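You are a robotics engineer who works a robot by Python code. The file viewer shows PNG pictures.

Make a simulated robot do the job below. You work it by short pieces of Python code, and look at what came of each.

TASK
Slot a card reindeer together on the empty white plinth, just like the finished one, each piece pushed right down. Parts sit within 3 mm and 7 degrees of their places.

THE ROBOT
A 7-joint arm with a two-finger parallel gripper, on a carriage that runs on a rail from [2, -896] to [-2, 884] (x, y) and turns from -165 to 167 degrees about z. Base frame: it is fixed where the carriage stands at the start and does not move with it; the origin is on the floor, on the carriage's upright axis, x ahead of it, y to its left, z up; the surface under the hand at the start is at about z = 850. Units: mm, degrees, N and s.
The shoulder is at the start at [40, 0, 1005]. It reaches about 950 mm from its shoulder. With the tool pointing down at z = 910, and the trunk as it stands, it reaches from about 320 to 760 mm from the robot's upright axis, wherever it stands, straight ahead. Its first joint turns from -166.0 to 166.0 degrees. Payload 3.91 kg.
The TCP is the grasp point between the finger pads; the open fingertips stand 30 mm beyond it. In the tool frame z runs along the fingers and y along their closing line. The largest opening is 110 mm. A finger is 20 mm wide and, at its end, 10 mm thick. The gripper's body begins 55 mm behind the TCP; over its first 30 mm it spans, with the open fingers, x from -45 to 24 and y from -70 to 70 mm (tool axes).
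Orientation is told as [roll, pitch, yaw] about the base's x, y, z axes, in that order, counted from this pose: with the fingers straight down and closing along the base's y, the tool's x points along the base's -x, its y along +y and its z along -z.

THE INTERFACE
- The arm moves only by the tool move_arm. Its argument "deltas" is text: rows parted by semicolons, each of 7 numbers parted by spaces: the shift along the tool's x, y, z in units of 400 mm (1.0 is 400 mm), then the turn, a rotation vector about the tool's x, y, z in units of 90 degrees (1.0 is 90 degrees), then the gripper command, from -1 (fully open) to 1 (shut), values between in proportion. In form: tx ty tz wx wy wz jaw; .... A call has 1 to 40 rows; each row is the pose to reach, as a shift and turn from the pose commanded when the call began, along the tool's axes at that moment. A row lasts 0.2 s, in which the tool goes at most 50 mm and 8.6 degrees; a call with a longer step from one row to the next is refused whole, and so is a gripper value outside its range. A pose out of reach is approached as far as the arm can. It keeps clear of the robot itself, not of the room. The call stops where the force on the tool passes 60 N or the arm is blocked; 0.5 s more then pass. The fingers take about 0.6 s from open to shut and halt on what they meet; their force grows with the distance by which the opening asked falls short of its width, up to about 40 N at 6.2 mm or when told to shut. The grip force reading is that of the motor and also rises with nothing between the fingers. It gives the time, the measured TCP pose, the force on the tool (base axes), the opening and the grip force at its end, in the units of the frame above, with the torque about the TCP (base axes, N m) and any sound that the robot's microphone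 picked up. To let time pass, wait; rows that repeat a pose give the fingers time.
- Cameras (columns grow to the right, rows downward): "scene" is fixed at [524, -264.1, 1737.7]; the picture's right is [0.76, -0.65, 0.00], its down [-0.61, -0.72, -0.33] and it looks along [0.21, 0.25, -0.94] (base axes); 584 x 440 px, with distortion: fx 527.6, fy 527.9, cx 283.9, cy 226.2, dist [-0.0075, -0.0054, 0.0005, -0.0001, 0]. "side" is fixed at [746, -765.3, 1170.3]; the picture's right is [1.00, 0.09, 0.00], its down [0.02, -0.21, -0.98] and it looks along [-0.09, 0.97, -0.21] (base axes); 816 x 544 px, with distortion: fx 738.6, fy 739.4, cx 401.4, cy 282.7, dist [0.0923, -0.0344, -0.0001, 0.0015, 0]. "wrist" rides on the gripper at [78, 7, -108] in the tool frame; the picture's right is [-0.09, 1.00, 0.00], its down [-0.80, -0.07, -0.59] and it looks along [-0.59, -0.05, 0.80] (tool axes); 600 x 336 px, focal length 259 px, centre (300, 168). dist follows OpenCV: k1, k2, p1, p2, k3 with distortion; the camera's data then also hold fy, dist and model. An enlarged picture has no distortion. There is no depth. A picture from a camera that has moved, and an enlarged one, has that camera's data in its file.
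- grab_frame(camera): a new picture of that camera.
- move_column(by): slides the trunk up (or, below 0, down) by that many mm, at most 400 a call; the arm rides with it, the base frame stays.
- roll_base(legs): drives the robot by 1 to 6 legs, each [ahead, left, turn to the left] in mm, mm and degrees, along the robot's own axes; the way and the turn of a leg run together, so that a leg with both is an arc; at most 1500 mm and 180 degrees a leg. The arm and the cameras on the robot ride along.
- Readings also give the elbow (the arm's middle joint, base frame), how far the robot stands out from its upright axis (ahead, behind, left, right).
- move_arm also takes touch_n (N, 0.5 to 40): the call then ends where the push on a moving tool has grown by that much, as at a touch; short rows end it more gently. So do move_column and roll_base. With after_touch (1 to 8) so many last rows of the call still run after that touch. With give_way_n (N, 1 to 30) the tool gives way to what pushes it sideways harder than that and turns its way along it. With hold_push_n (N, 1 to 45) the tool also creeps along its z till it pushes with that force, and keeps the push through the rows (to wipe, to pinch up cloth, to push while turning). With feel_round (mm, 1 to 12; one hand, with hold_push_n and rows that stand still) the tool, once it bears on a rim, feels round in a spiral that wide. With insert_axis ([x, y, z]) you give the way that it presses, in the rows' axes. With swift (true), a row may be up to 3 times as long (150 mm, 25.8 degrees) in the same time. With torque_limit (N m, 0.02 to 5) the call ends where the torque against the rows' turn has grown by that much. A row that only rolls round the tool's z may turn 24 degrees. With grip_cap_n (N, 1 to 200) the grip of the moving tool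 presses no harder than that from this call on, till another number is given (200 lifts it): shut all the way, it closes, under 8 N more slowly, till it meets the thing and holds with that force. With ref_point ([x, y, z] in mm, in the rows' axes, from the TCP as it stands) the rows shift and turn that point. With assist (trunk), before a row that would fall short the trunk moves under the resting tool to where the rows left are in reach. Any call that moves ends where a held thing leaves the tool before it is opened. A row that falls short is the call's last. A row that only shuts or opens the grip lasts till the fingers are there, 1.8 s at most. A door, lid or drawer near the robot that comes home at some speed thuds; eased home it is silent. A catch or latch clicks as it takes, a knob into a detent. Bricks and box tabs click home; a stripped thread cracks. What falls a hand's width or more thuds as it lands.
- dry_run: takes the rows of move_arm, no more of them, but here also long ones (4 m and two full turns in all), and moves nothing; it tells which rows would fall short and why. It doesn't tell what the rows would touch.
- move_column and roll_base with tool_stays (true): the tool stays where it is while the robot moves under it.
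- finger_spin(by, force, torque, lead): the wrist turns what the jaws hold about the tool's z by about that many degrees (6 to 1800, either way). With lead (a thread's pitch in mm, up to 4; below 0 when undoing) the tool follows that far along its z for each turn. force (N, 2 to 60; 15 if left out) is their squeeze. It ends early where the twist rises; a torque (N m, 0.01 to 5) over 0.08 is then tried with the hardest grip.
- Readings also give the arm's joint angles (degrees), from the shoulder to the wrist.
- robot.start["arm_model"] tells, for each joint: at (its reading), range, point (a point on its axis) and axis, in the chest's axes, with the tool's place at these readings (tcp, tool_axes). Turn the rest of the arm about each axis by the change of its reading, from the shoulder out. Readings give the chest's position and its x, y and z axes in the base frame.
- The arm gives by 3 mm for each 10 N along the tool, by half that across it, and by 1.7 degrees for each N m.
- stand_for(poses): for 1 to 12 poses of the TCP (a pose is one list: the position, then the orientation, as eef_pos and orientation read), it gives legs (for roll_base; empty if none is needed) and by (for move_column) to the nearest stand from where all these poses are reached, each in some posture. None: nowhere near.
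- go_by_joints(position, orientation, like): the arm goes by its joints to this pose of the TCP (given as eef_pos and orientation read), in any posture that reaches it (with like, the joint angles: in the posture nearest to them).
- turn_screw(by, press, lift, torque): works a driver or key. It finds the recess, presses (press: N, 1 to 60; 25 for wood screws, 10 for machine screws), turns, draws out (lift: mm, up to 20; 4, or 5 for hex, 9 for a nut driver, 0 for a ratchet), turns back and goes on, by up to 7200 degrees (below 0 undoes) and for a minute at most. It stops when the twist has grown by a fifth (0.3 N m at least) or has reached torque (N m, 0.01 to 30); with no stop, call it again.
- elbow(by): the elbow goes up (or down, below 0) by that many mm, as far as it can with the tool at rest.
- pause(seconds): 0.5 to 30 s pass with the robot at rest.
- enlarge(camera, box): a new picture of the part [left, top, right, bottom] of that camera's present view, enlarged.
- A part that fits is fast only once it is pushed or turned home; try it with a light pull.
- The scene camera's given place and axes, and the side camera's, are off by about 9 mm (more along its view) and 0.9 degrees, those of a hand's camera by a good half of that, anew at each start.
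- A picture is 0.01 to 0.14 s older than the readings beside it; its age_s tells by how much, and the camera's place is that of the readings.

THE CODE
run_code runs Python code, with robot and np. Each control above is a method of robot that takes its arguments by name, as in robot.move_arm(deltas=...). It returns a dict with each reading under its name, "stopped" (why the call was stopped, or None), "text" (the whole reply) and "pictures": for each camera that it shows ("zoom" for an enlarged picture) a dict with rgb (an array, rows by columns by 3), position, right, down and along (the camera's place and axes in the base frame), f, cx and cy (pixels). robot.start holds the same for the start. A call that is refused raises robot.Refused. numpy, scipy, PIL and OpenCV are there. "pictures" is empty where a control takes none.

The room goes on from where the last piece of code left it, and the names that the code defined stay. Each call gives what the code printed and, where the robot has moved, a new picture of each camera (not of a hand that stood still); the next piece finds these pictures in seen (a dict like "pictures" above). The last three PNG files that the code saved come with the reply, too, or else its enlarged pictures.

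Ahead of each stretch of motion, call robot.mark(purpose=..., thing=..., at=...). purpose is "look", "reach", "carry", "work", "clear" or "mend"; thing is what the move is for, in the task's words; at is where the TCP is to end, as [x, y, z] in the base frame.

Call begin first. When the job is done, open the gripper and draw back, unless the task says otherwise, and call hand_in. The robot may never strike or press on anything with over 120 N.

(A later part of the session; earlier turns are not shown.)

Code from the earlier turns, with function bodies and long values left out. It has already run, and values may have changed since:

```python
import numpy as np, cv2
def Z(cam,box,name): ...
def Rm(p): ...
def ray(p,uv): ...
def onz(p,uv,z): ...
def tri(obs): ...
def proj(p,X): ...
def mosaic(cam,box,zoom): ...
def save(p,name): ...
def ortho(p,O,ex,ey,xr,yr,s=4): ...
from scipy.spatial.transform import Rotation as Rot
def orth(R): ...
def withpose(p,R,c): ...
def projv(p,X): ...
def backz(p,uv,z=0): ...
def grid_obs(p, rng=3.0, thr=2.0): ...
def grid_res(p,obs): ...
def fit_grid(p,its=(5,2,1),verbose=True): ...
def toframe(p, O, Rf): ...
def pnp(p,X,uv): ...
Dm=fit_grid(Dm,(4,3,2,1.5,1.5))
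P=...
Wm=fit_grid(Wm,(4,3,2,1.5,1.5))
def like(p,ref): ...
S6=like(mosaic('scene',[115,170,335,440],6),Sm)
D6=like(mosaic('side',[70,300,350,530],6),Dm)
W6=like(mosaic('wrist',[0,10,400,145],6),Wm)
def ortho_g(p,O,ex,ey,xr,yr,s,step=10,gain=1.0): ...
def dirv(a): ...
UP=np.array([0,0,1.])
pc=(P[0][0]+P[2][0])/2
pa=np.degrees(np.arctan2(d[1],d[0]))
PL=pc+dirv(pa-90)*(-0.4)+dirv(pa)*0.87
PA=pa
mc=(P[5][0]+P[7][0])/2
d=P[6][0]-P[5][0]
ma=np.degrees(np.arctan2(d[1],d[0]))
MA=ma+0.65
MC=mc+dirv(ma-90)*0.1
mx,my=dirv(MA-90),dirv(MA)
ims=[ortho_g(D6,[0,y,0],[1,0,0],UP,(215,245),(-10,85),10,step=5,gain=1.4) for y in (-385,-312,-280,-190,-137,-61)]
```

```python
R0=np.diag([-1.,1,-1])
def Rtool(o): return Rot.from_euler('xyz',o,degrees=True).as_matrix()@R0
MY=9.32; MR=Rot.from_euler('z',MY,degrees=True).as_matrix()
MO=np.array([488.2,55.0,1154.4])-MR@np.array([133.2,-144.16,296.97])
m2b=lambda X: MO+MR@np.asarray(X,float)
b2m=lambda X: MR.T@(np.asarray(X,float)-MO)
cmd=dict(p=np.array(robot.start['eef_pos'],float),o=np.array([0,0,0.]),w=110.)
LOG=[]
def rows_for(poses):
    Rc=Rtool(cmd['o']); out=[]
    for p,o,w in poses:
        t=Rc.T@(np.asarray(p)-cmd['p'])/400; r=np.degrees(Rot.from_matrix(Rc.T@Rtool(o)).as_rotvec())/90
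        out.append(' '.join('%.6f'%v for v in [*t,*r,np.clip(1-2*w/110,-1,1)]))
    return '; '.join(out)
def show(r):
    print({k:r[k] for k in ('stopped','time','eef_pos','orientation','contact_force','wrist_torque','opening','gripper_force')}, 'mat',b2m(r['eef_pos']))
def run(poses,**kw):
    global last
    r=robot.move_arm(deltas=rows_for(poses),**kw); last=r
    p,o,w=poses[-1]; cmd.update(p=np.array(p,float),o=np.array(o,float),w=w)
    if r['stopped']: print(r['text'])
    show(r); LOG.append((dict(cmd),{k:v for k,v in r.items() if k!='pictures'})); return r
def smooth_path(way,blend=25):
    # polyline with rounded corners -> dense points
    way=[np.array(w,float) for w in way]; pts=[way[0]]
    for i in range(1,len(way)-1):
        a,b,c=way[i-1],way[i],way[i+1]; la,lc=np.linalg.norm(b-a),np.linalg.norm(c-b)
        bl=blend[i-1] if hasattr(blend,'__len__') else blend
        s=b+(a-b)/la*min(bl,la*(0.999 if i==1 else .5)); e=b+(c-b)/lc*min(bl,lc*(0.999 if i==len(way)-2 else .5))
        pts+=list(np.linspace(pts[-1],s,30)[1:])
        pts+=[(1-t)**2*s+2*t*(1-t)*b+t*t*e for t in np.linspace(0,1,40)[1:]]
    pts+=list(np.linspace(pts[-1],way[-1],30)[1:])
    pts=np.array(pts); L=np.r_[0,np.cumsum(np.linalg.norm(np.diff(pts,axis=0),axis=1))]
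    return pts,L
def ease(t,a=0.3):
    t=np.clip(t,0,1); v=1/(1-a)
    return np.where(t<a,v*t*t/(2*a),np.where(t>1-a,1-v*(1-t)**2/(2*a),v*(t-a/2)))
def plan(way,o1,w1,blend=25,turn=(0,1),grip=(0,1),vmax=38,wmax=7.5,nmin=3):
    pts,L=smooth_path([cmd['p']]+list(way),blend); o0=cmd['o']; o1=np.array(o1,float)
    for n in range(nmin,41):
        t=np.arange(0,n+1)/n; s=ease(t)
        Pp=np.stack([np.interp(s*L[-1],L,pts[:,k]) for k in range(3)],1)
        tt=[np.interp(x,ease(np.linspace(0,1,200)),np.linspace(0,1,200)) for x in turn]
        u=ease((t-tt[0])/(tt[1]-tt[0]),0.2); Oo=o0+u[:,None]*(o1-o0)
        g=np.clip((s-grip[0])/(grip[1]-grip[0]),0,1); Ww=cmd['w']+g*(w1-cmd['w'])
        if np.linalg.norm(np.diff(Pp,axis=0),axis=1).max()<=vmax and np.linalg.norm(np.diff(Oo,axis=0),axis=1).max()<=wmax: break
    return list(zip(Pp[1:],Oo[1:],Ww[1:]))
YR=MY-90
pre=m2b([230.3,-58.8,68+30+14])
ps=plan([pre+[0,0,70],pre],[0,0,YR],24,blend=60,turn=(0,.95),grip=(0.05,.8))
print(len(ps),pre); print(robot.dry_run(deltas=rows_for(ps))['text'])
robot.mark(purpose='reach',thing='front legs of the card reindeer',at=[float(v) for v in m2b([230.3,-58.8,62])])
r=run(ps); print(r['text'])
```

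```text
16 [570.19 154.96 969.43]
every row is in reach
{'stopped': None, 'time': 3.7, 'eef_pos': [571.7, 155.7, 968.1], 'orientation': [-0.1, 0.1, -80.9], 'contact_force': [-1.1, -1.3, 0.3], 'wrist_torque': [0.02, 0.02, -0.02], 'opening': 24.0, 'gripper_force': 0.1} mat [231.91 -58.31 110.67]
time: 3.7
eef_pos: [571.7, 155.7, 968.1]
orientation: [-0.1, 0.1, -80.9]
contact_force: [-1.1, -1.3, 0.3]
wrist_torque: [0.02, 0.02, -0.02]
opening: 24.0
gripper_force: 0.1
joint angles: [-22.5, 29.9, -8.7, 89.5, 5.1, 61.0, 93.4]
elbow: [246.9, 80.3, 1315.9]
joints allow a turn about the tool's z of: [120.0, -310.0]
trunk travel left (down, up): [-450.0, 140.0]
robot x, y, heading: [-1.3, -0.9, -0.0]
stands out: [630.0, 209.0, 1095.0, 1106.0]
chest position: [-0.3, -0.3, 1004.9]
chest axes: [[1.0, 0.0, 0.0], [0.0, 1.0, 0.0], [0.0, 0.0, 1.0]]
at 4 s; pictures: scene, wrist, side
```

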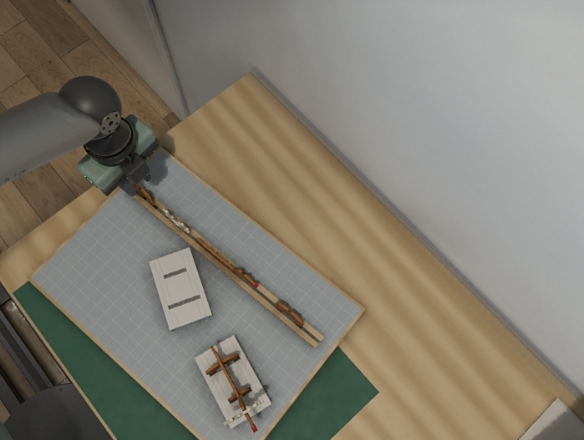

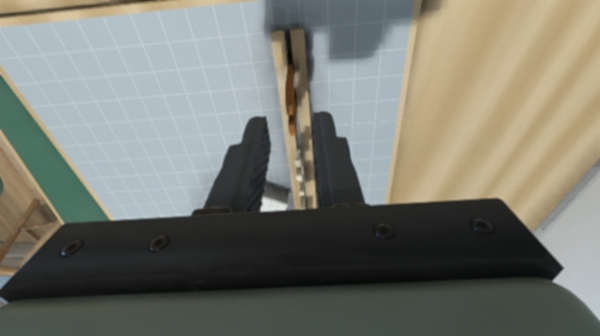

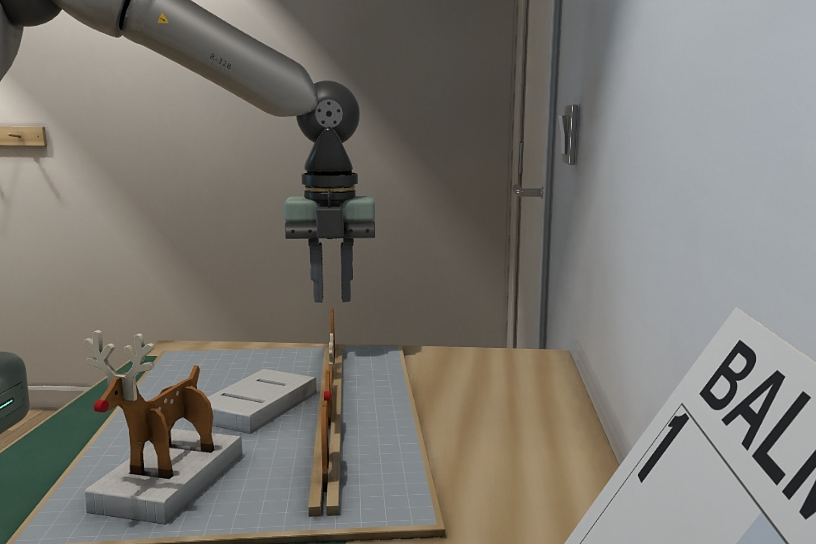

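```python
# hand-eye from the start: tool pose in mat frame
Rt0=MR.T@Rtool([0,0,0]); pt0=b2m([488.2,55.0,1184.4])
HE_R=Rm(Wm)@Rt0; HE_p=Rt0.T@(Wm['position']-pt0); print(HE_p,HE_R)
def wrist_guess(p,r):
    Rt=MR.T@Rtool(r['orientation']); pt=b2m(r['eef_pos'])
    return withpose(p,HE_R@Rt.T,pt+Rt@HE_p)
def tool_from(p):
    Rt=Rm(p).T@HE_R; pt=p['position']-Rt@HE_p
    return pt,Rot.from_matrix(MR@Rt@R0).as_euler('xyz',degrees=True),Rt
def locate(r,box=(0,0,600,215),zoom=3):
    p=fit_grid(wrist_guess(mosaic('wrist',list(box),zoom),r),(5,2,1.5),verbose=False)
    pt,o,Rt=tool_from(p); print('n',len(p['obs']),'true tcp(mat)',pt,'ori',o,'| read',b2m(r['eef_pos']),r['orientation'],'| cmd',b2m(cmd['p']),cmd['o'],'| tips',pt+30*Rt[:,2])
    p['tool']=(pt,o,Rt); return p
W1=locate(r)
D1=like(mosaic('side',[280,230,385,345],6),Dm)
save(W1,'a.png'); save(ortho_g(D1,[0,-68.8,0],[1,0,0],UP,(195,265),(40,140),9,step=5,gain=1.5),'b.png')
```

```text
[  69.33   10.86 -101.62] [[-0.08  1.    0.  ]
 [-0.8  -0.07 -0.59]
 [-0.59 -0.05  0.81]]
n 174 true tcp(mat) [231.13 -59.   111.3 ] ori [ -0.07   0.16 -80.92] | read [231.91 -58.31 110.67] [-0.1, 0.1, -80.9] | cmd [230.3 -58.8 112. ] [  0.     0.   -80.68] | tips [231.1  -58.92  81.3 ]
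at 4 s; pictures: a.png, b.png
```

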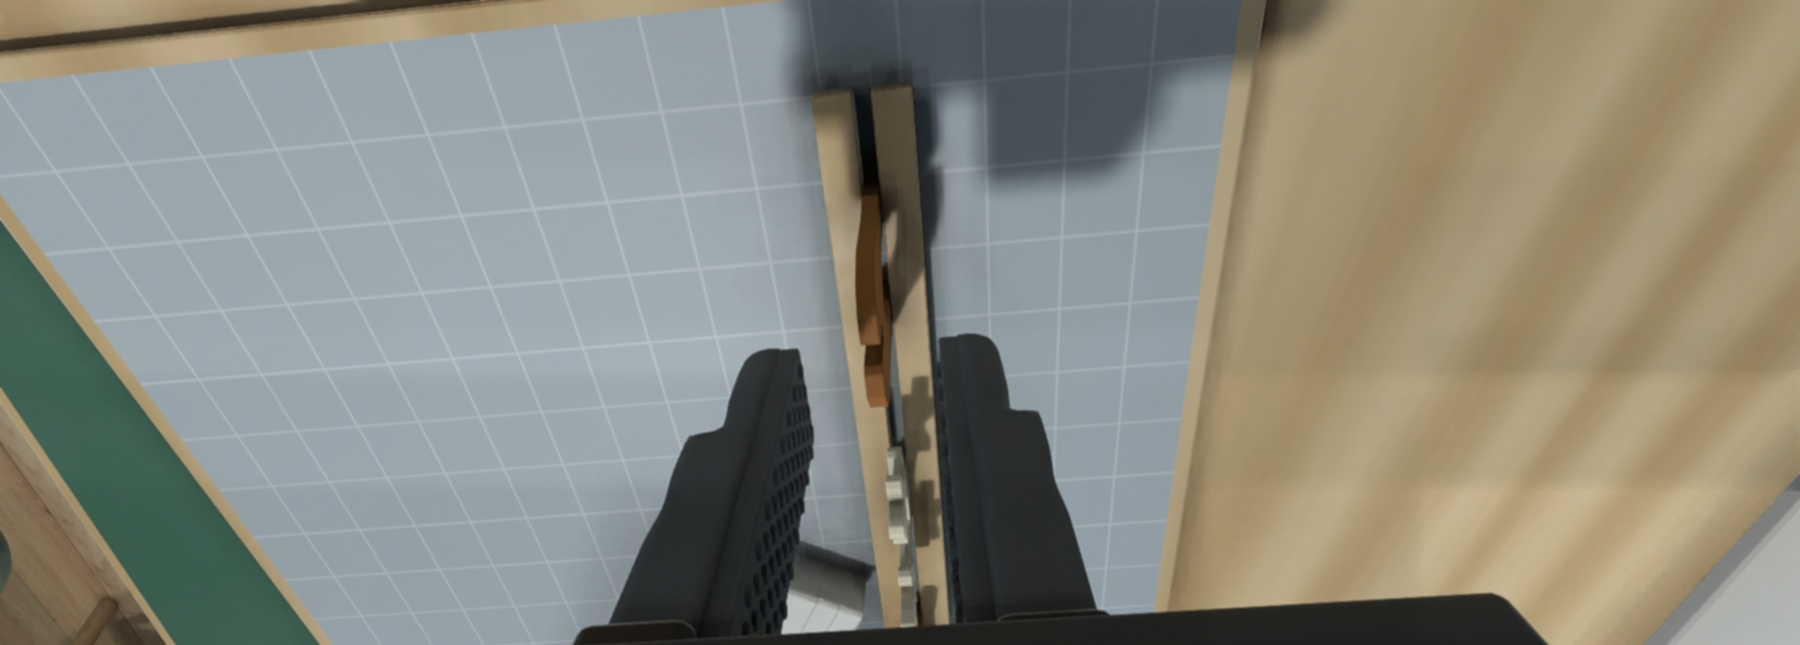

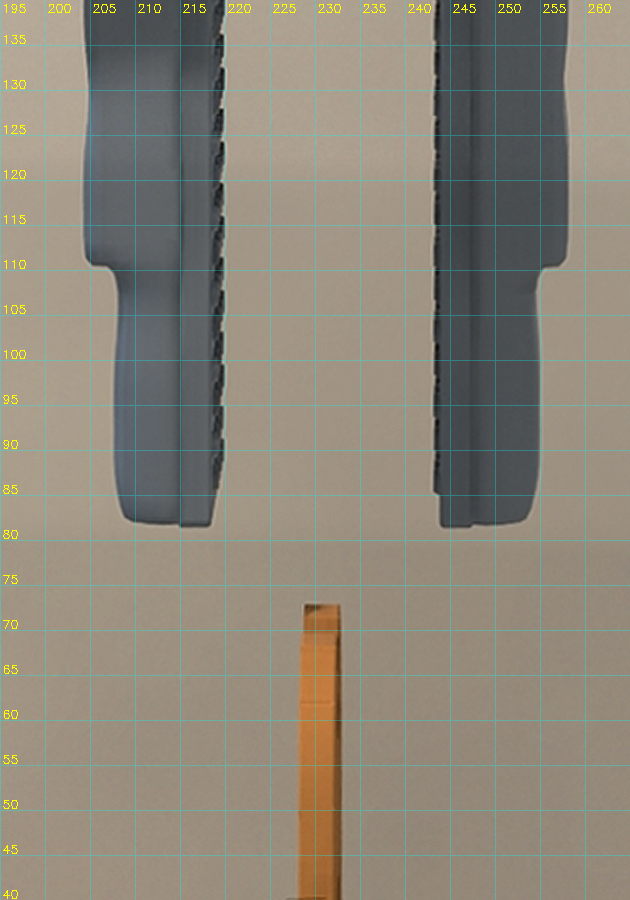

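```python
def off(W): 
    return W['tool'][0]-b2m(cmd['p']), W['tool'][1]-cmd['o']
dp,do=off(W1); print(dp,do)
tgt=m2b(np.array([230.3,-58.8,62])-dp); o=np.array([0,0,YR])-do*0.7
ps=plan([tgt],o,14,vmax=18,grip=(0.3,1))
ps+=[(tgt,o,14),(tgt,o,0),(tgt,o,0)]
r=run(ps)
W2=locate(r)
D2=like(mosaic('side',[280,280,385,370],6),Dm)
save(W2,'a.png'); save(ortho_g(D2,[0,-68.8,0],[1,0,0],UP,(195,265),(0,100),9,step=5,gain=1.5),'b.png')
```

```text
[ 0.83 -0.2  -0.7 ] [-0.07  0.16 -0.24]
{'stopped': None, 'time': 5.6, 'eef_pos': [570.3, 156.3, 919.4], 'orientation': [0.4, -0.2, -80.4], 'contact_force': [1.9, 1.2, 0.8], 'wrist_torque': [0.05, -0.11, 0.0], 'opening': 3.7, 'gripper_force': 40.0} mat [230.62 -57.49  61.97]
n 145 true tcp(mat) [229.51 -58.39  62.81] ori [  0.36  -0.21 -80.53] | read [230.62 -57.49  61.97] [0.4, -0.2, -80.4] | cmd [229.47 -58.6   62.7 ] [  0.05  -0.11 -80.51] | tips [229.7  -58.5   32.81]
at 6 s; pictures: scene, wrist, side, a.png, b.png
```

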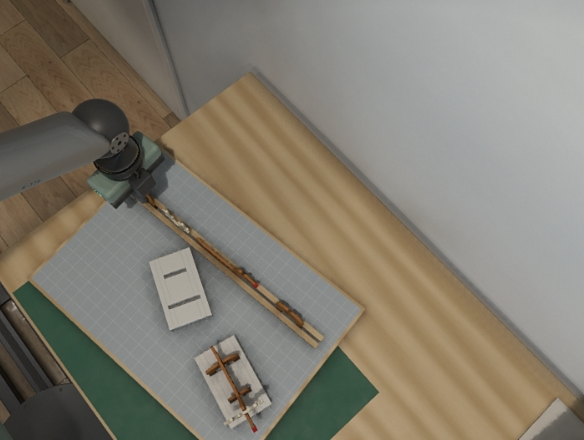

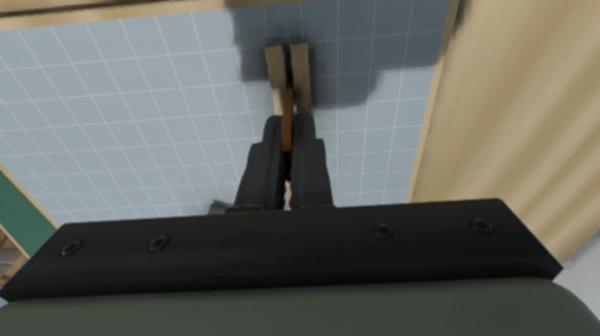

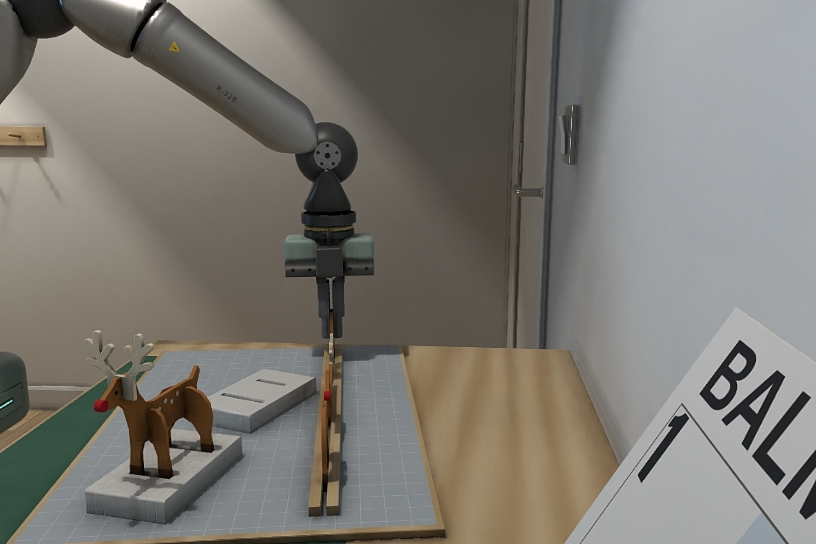

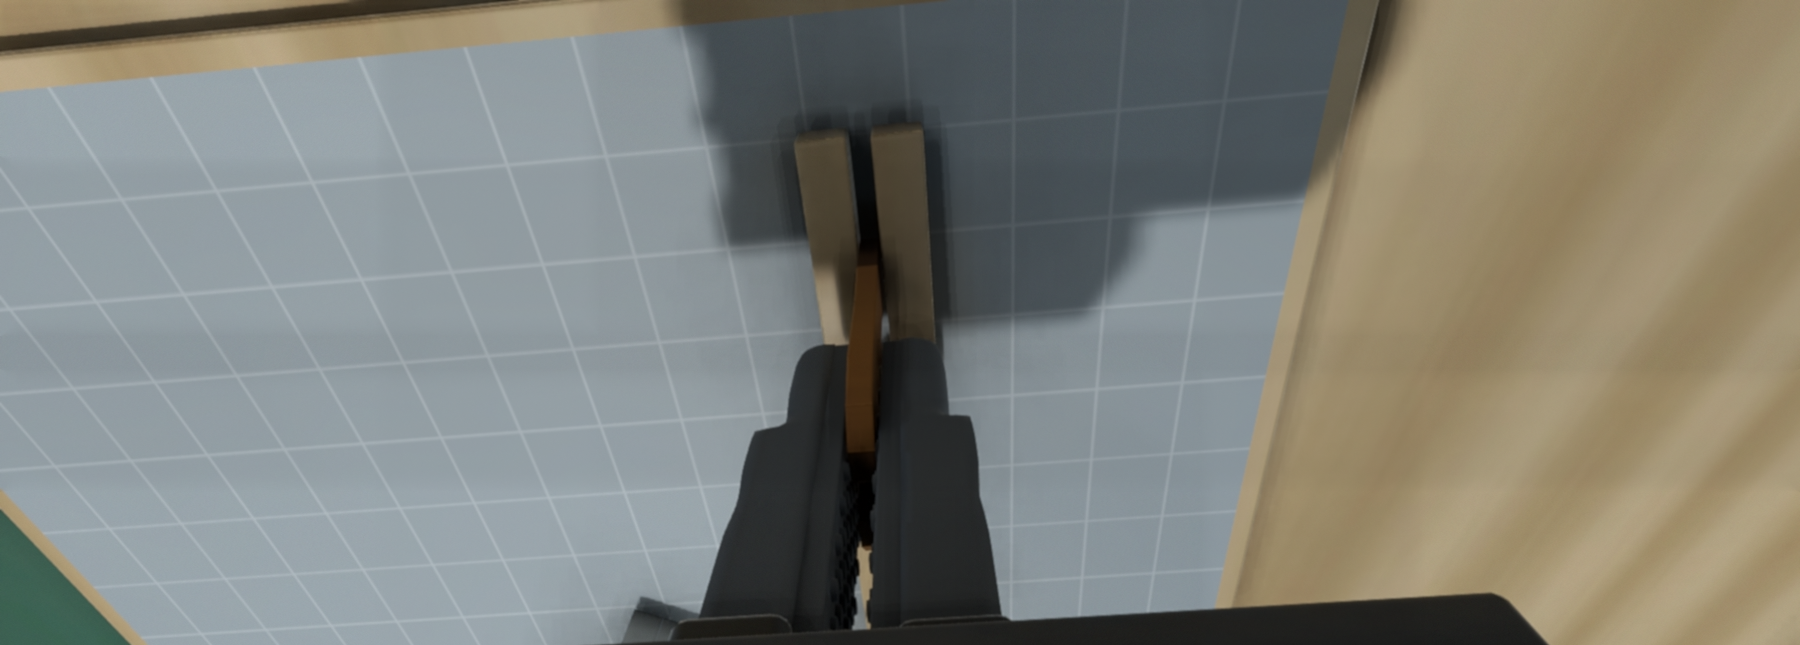

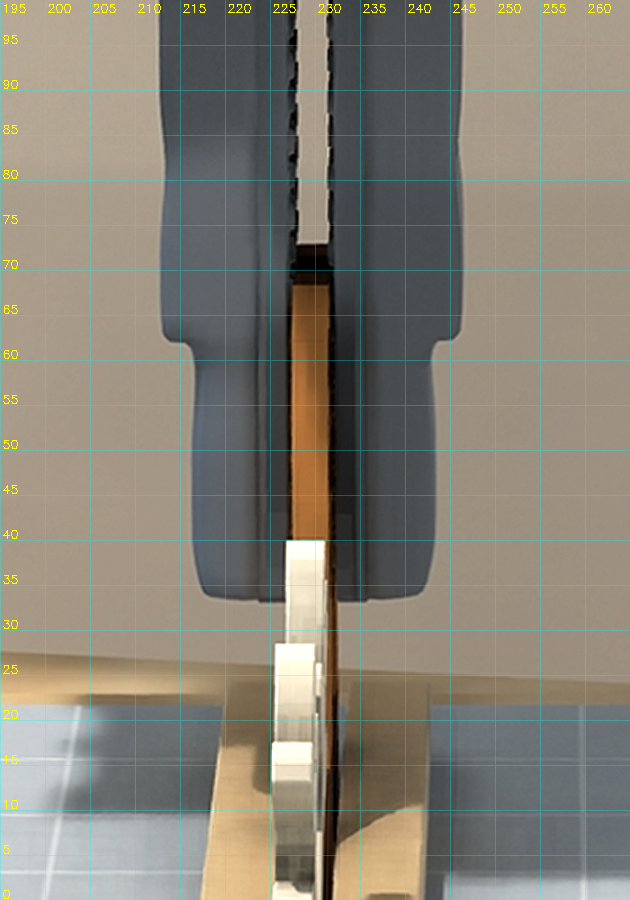

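```python
pt,_,Rt=W2['tool']; hb=Rt.T@(np.array([230.2,-58.8,0])-pt); print(hb, Rt.T@UP); hb[1]=0
YL=PA+MY-90
SF=PL+26*dirv(PA); SH=PL-26*dirv(PA); print(SF,SH,YL)
def tcp_for(Xm,o,h): return m2b(Xm)-Rtool(o)@h
o=[0,0,YL]
hov=tcp_for(SF+[0,0,4],o,hb)
robot.mark(purpose='carry',thing='front legs, to the short slot of the empty plinth',at=[float(v) for v in hov-[0,0,14]])
p0=cmd['p']
ps=plan([p0+[0,0,72],hov+[0,0,48],hov],o,0,blend=[42,36],turn=(.15,.88),vmax=24)
print(len(ps)); r=run(ps+[ps[-1]])
W3=locate(r)
D3=like(mosaic('side',[225,300,325,395],6),Dm)
save(W3,'a.png'); save(ortho_g(D3,SF-2*dirv(PA)-[0,0,20],dirv(PA-90),UP,(-35,35),(10,100),10,step=5,gain=1.5),'b.png')
```

```text
[-0.19  0.3  62.81] [-0.    0.01 -1.  ]
[ 164.22 -190.04   20.  ] [ 138.41 -235.18   20.  ] -20.433788558785267
20
{'stopped': None, 'time': 9.9, 'eef_pos': [527.2, 16.1, 945.4], 'orientation': [-0.2, -0.1, -20.7], 'contact_force': [0.0, -0.2, -0.8], 'wrist_torque': [-0.02, -0.02, -0.01], 'opening': 3.7, 'gripper_force': 40.3} mat [ 165.39 -188.86   87.97]
n 116 true tcp(mat) [ 165.01 -189.14   87.08] ori [ -0.07  -0.05 -20.74] | read [ 165.39 -188.86   87.97] [-0.2, -0.1, -20.7] | cmd [ 164.06 -189.94   86.81] [  0.     0.   -20.43] | tips [ 165.01 -189.19   57.08]
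at 10 s; pictures: scene, wrist, side, a.png, b.png
```

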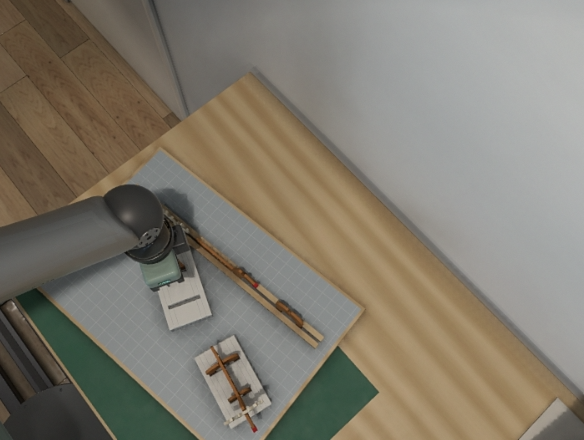

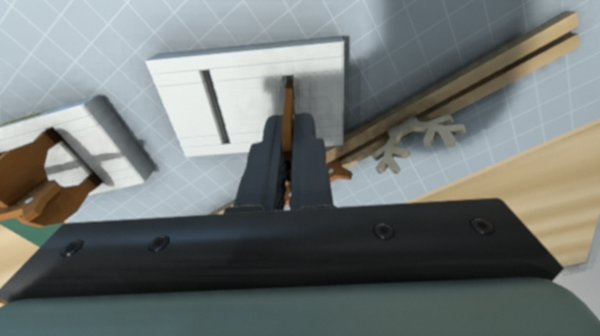

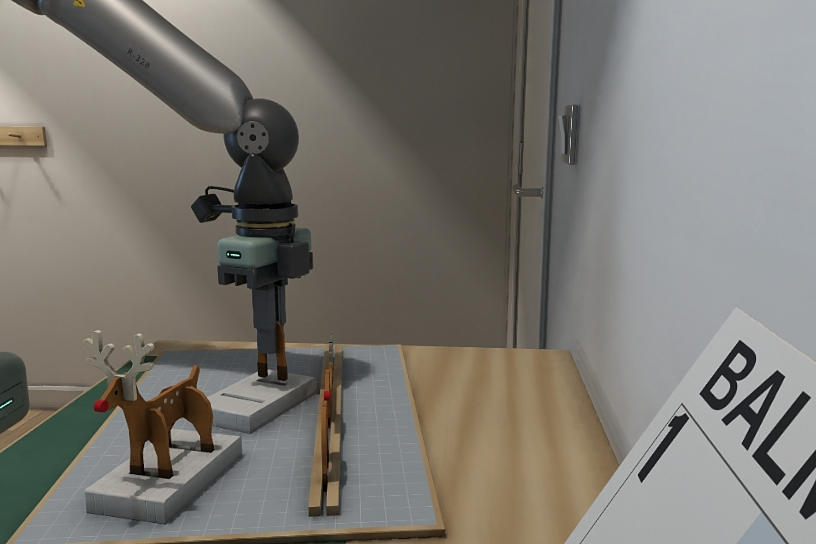

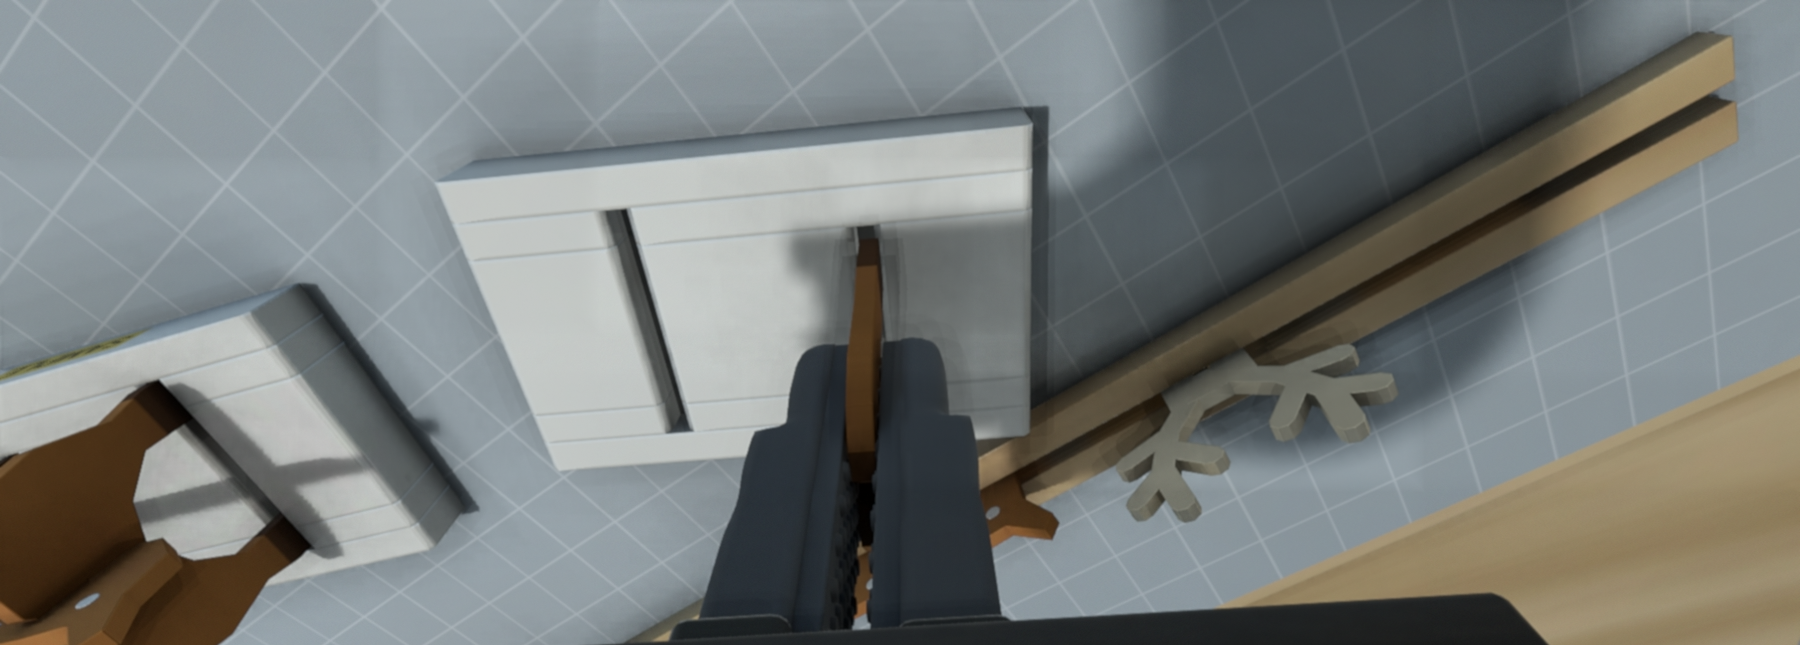

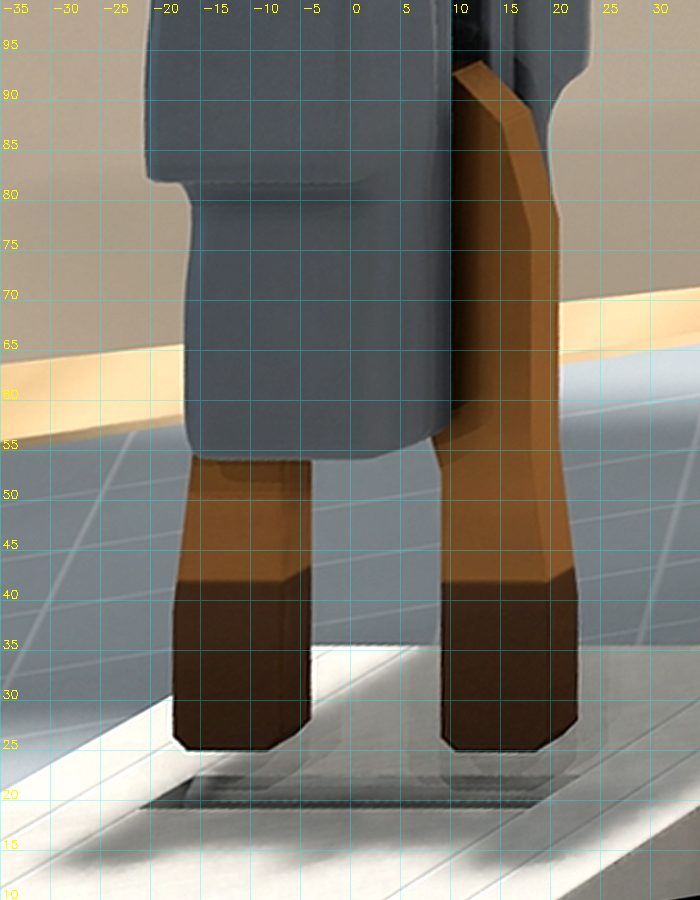

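```python
def piece_at(W,h):
    pt,_,Rt=W['tool']; return pt+Rt@h
def inpl(X): 
    d=np.asarray(X)-PL; return np.array([d@dirv(PA-90),d@dirv(PA),X[2]])
e=piece_at(W3,hb)-(SF+[0,0,4]); print(e,inpl(piece_at(W3,hb)))
c=cmd['p']-MR@np.array([e[0],e[1],0])*0.85; o=np.array([0,0,YL+0.2])
robot.mark(purpose='work',thing='front legs, pushed down into the short slot',at=[float(v) for v in c-[0,0,14.3]])
ps=[(c-[0,0,d],o,0) for d in (1.5,4,7,10,13,15.5,17.3,17.3)]
r=run(ps,touch_n=15)
W4=locate(r); print(inpl(piece_at(W4,hb)))
D4=like(mosaic('side',[225,310,325,395],6),Dm)
save(ortho_g(D4,SF-2*dirv(PA)-[0,0,20],dirv(PA-90),UP,(-35,35),(10,100),10,step=5,gain=1.5),'b.png')
```

```text
[0.96 0.71 0.26] [ 0.48 27.09 24.26]
{'stopped': None, 'time': 11.7, 'eef_pos': [526.1, 15.3, 929.9], 'orientation': [0.2, -0.1, -20.2], 'contact_force': [1.0, 2.8, 9.9], 'wrist_torque': [0.1, 0.0, 0.0], 'opening': 3.7, 'gripper_force': 40.1} mat [ 164.17 -189.47   72.47]
n 92 true tcp(mat) [ 163.63 -190.45   72.72] ori [  0.19  -0.1  -20.28] | read [ 164.17 -189.47   72.47] [0.2, -0.1, -20.2] | cmd [ 163.24 -190.55   69.51] [  0.     0.   -20.23] | tips [ 163.73 -190.4    42.72]
[-0.   25.55  9.9 ]
at 12 s; pictures: scene, wrist, side, b.png
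```

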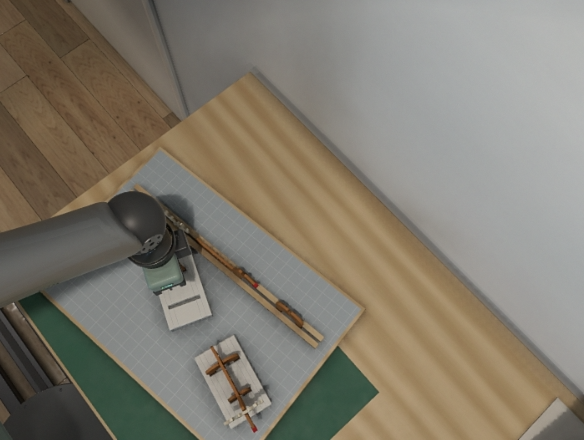

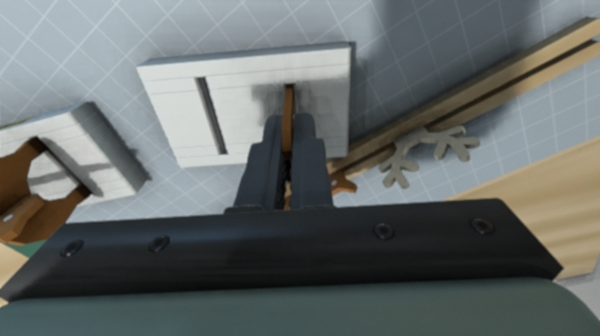

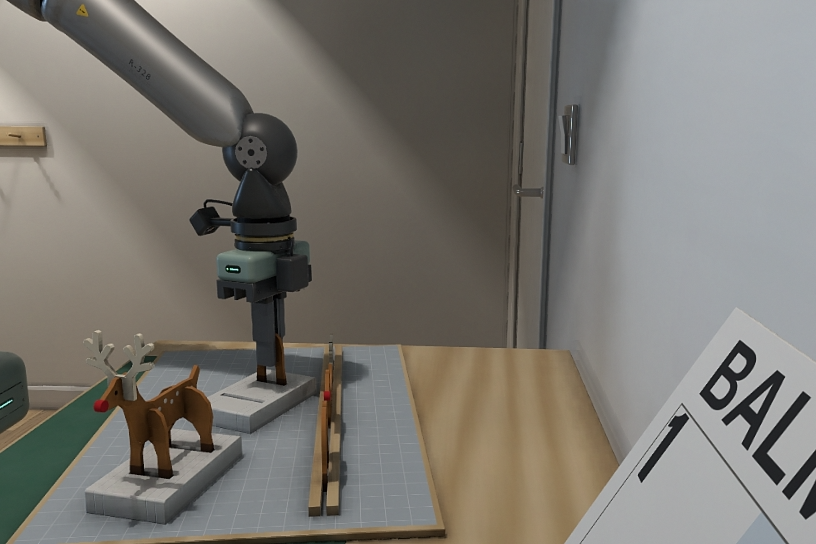

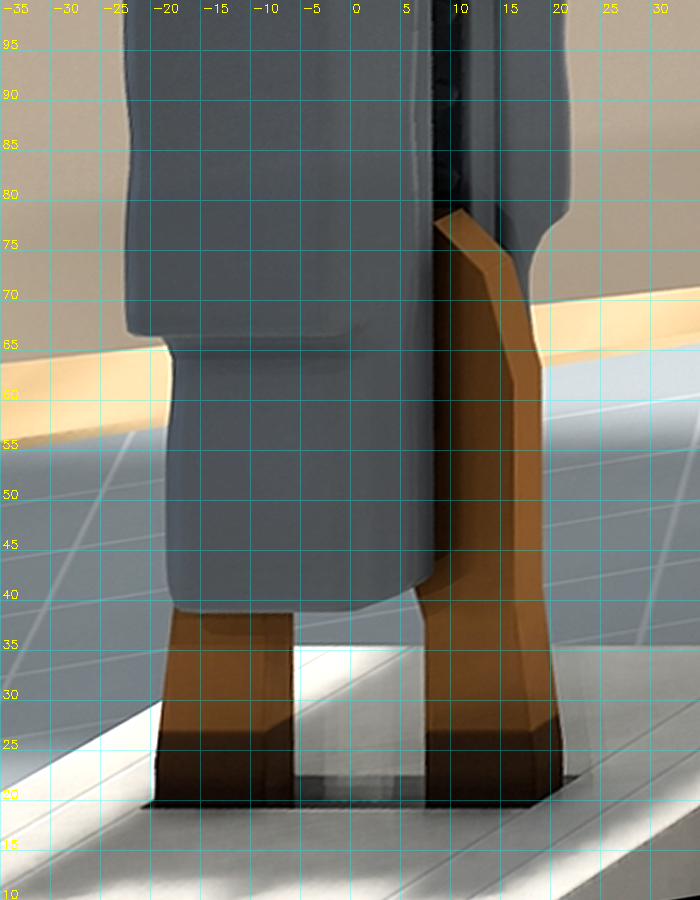

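```python
p0=cmd['p']+[0,0,3]; o=cmd['o'].copy()
robot.mark(purpose='clear',thing='front legs',at=[float(v) for v in p0+[0,0,50]])
r=run([(p0,o,8),(p0,o,24)])
g=m2b([230.3,-383.8,62])
robot.mark(purpose='reach',thing='hind legs of the card reindeer',at=[float(v) for v in g])
ps=plan([p0+[0,0,75],g+[0,0,80],g],[0,0,YR],18,blend=[32,38],turn=(.2,.8),grip=(.85,1),vmax=30)
print(len(ps)); r=run(ps)
W5=locate(r)
D5=like(mosaic('side',[275,370,385,460],6),Dm)
save(W5,'a.png'); save(ortho_g(D5,[0,-393.8,0],[1,0,0],UP,(195,265),(0,100),9,step=5,gain=1.5),'b.png')
```

```text
{'stopped': None, 'time': 12.5, 'eef_pos': [525.7, 13.4, 930.1], 'orientation': [0.2, 0.0, -20.3], 'contact_force': [0.0, 0.0, 0.1], 'wrist_torque': [0.01, 0.03, 0.02], 'opening': 23.4, 'gripper_force': 0.0} mat [ 163.47 -191.28   72.67]
24
{'stopped': None, 'time': 17.9, 'eef_pos': [624.7, -165.1, 919.7], 'orientation': [-0.3, 0.2, -80.6], 'contact_force': [0.4, 0.2, 0.0], 'wrist_torque': [0.01, 0.0, -0.02], 'opening': 18.2, 'gripper_force': 0.1} mat [ 232.25 -383.46   62.27]
n 55 true tcp(mat) [ 231.25 -384.16   61.86] ori [ -0.26   0.06 -80.64] | read [ 232.25 -383.46   62.27] [-0.3, 0.2, -80.6] | cmd [ 230.3 -383.8   62. ] [  0.     0.   -80.68] | tips [ 231.11 -384.13   31.86]
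at 18 s; pictures: scene, wrist, side, a.png, b.png
```

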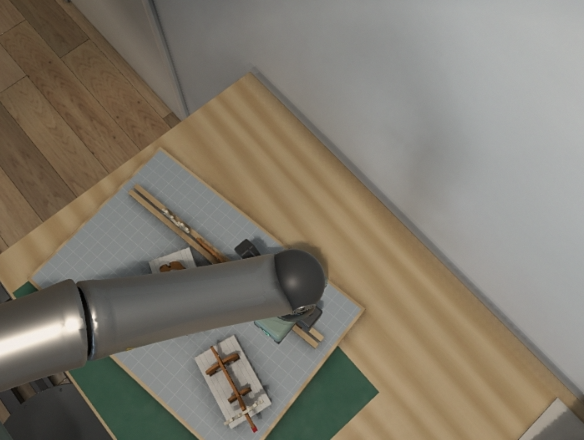

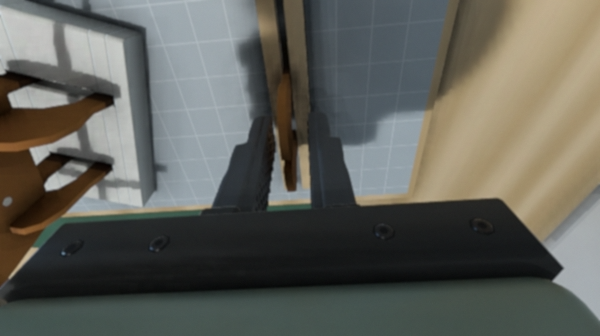

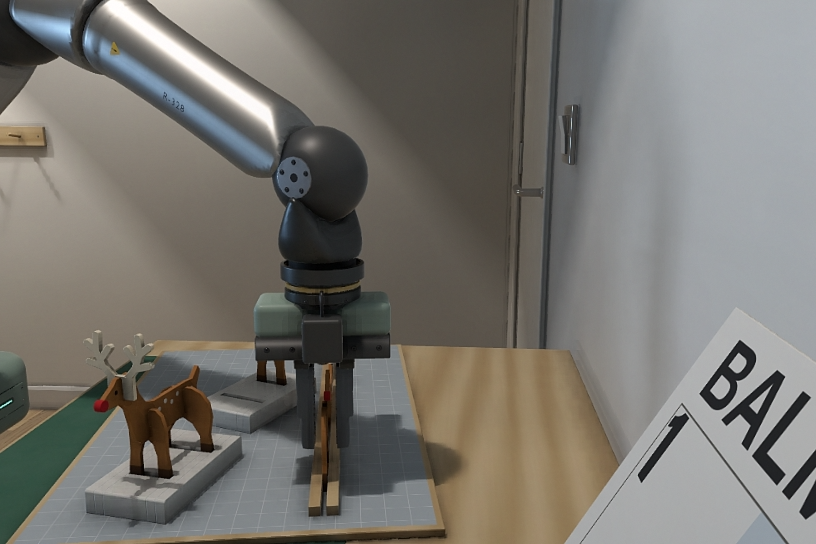

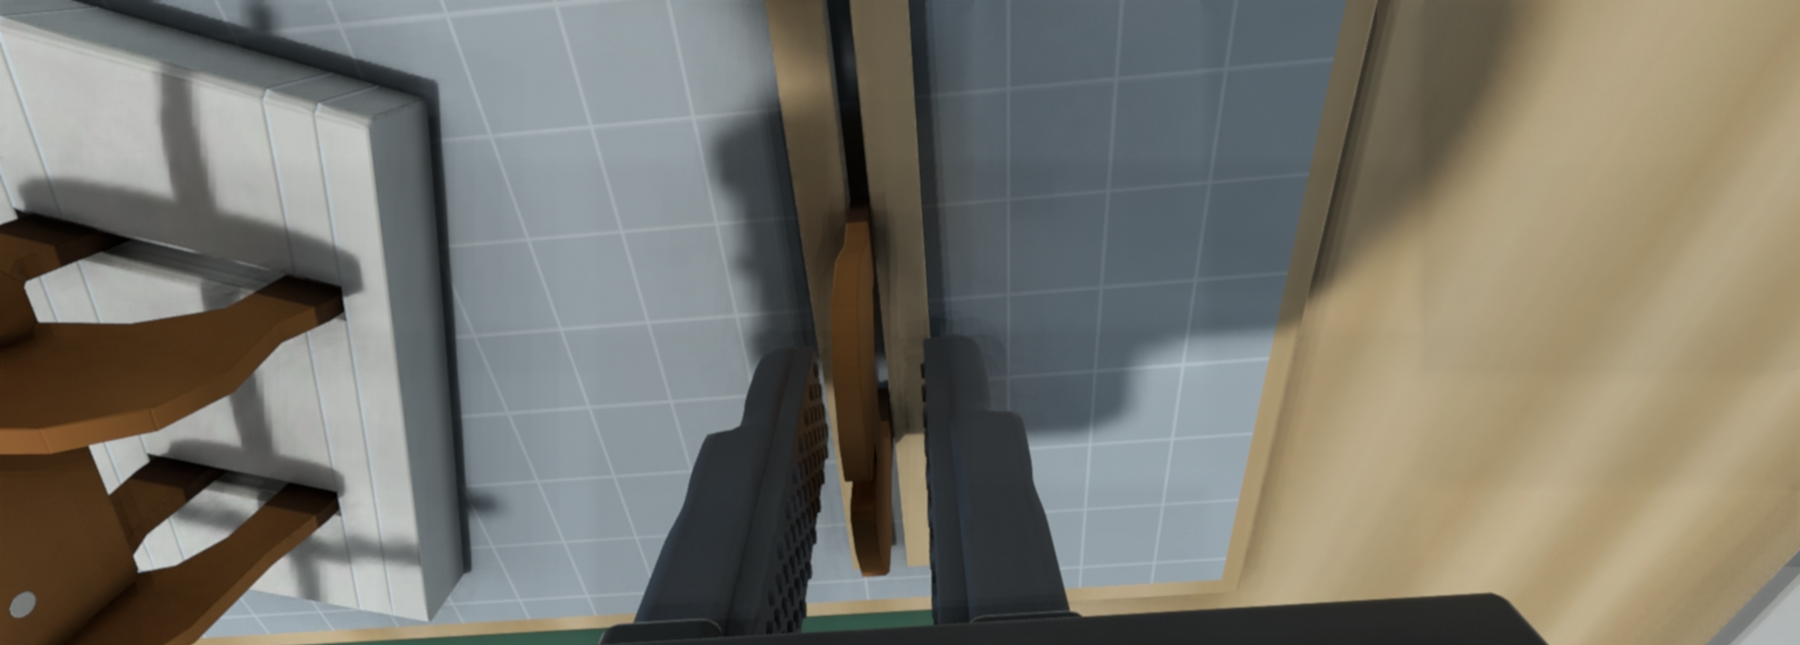

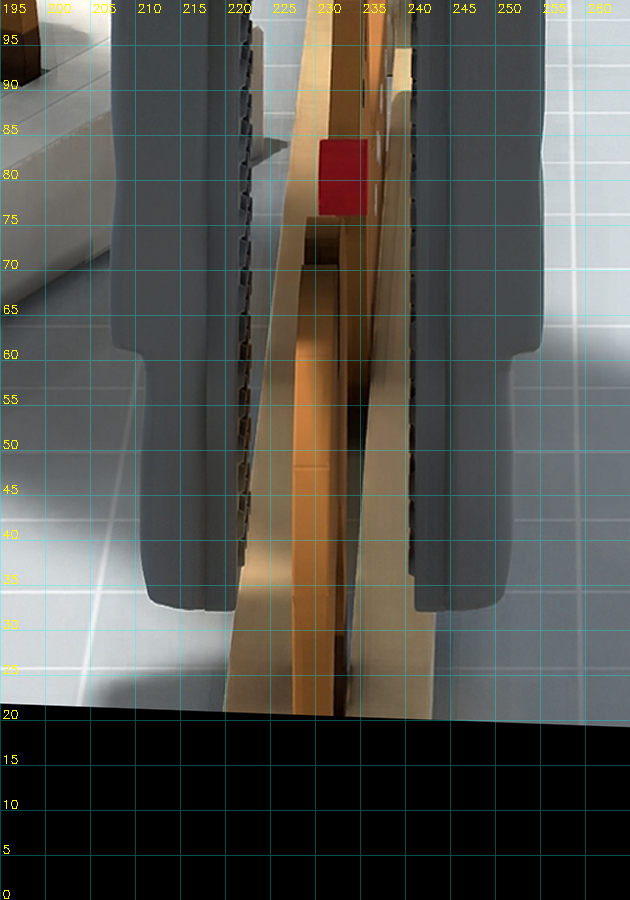

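```python
c=cmd['p']-MR@np.array([0.6,0,0]); o=cmd['o'].copy()
r=run([(c,o,10),(c,o,0),(c,o,0)])
W6b=locate(r)
pt,_,Rt=W6b['tool']; hb2=Rt.T@(np.array([230.2,-383.8,0])-pt); print(hb2, Rt.T@UP); hb2[1]=0
assert 2.5<r['opening']<5
o=[0,0,YL]
hov=tcp_for(SH+[0,0,4],o,hb2)
robot.mark(purpose='carry',thing='hind legs, to the long slot of the plinth',at=[float(v) for v in hov-[0,0,14]])
p0=cmd['p']
ps=plan([p0+[0,0,82],hov+[0,0,56],hov],o,0,blend=[34,40],turn=(.18,.88),vmax=26)
print(len(ps)); r=run(ps+[ps[-1]])
W7=locate(r); print(inpl(piece_at(W7,hb2)))
D7=like(mosaic('side',[205,315,305,410],6),Dm)
save(W7,'a.png'); save(ortho_g(D7,SH-2*dirv(PA)-[0,0,20],dirv(PA-90),UP,(-35,35),(10,100),10,step=5,gain=1.5),'b.png')
```

```text
{'stopped': None, 'time': 19.1, 'eef_pos': [624.2, -165.3, 919.8], 'orientation': [-0.3, 0.1, -80.6], 'contact_force': [-0.4, -0.3, 0.9], 'wrist_torque': [0.01, -0.03, -0.01], 'opening': 3.5, 'gripper_force': 39.9} mat [ 231.73 -383.58   62.37]
n 67 true tcp(mat) [ 230.81 -384.31   61.87] ori [ -0.26   0.05 -80.64] | read [ 231.73 -383.58   62.37] [-0.3, 0.1, -80.6] | cmd [ 229.7 -383.8   62. ] [  0.     0.   -80.68] | tips [ 230.68 -384.28   31.87]
[ 0.45 -0.33 61.88] [ 0. -0. -1.]
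21
{'stopped': None, 'time': 23.7, 'eef_pos': [510.2, -32.4, 943.2], 'orientation': [0.1, -0.1, -20.6], 'contact_force': [0.3, 0.5, 0.0], 'wrist_torque': [-0.02, -0.02, 0.01], 'opening': 3.5, 'gripper_force': 40.2} mat [ 140.76 -233.97   85.77]
n 95 true tcp(mat) [ 138.72 -235.66   85.72] ori [  0.15   0.04 -20.6 ] | read [ 140.76 -233.97   85.77] [0.1, -0.1, -20.6] | cmd [ 138.8  -235.4    85.88] [  0.     0.   -20.43] | tips [ 138.74 -235.58   55.72]
[  0.01 -26.1   23.85]
at 24 s; pictures: scene, wrist, side, a.png, b.png
```

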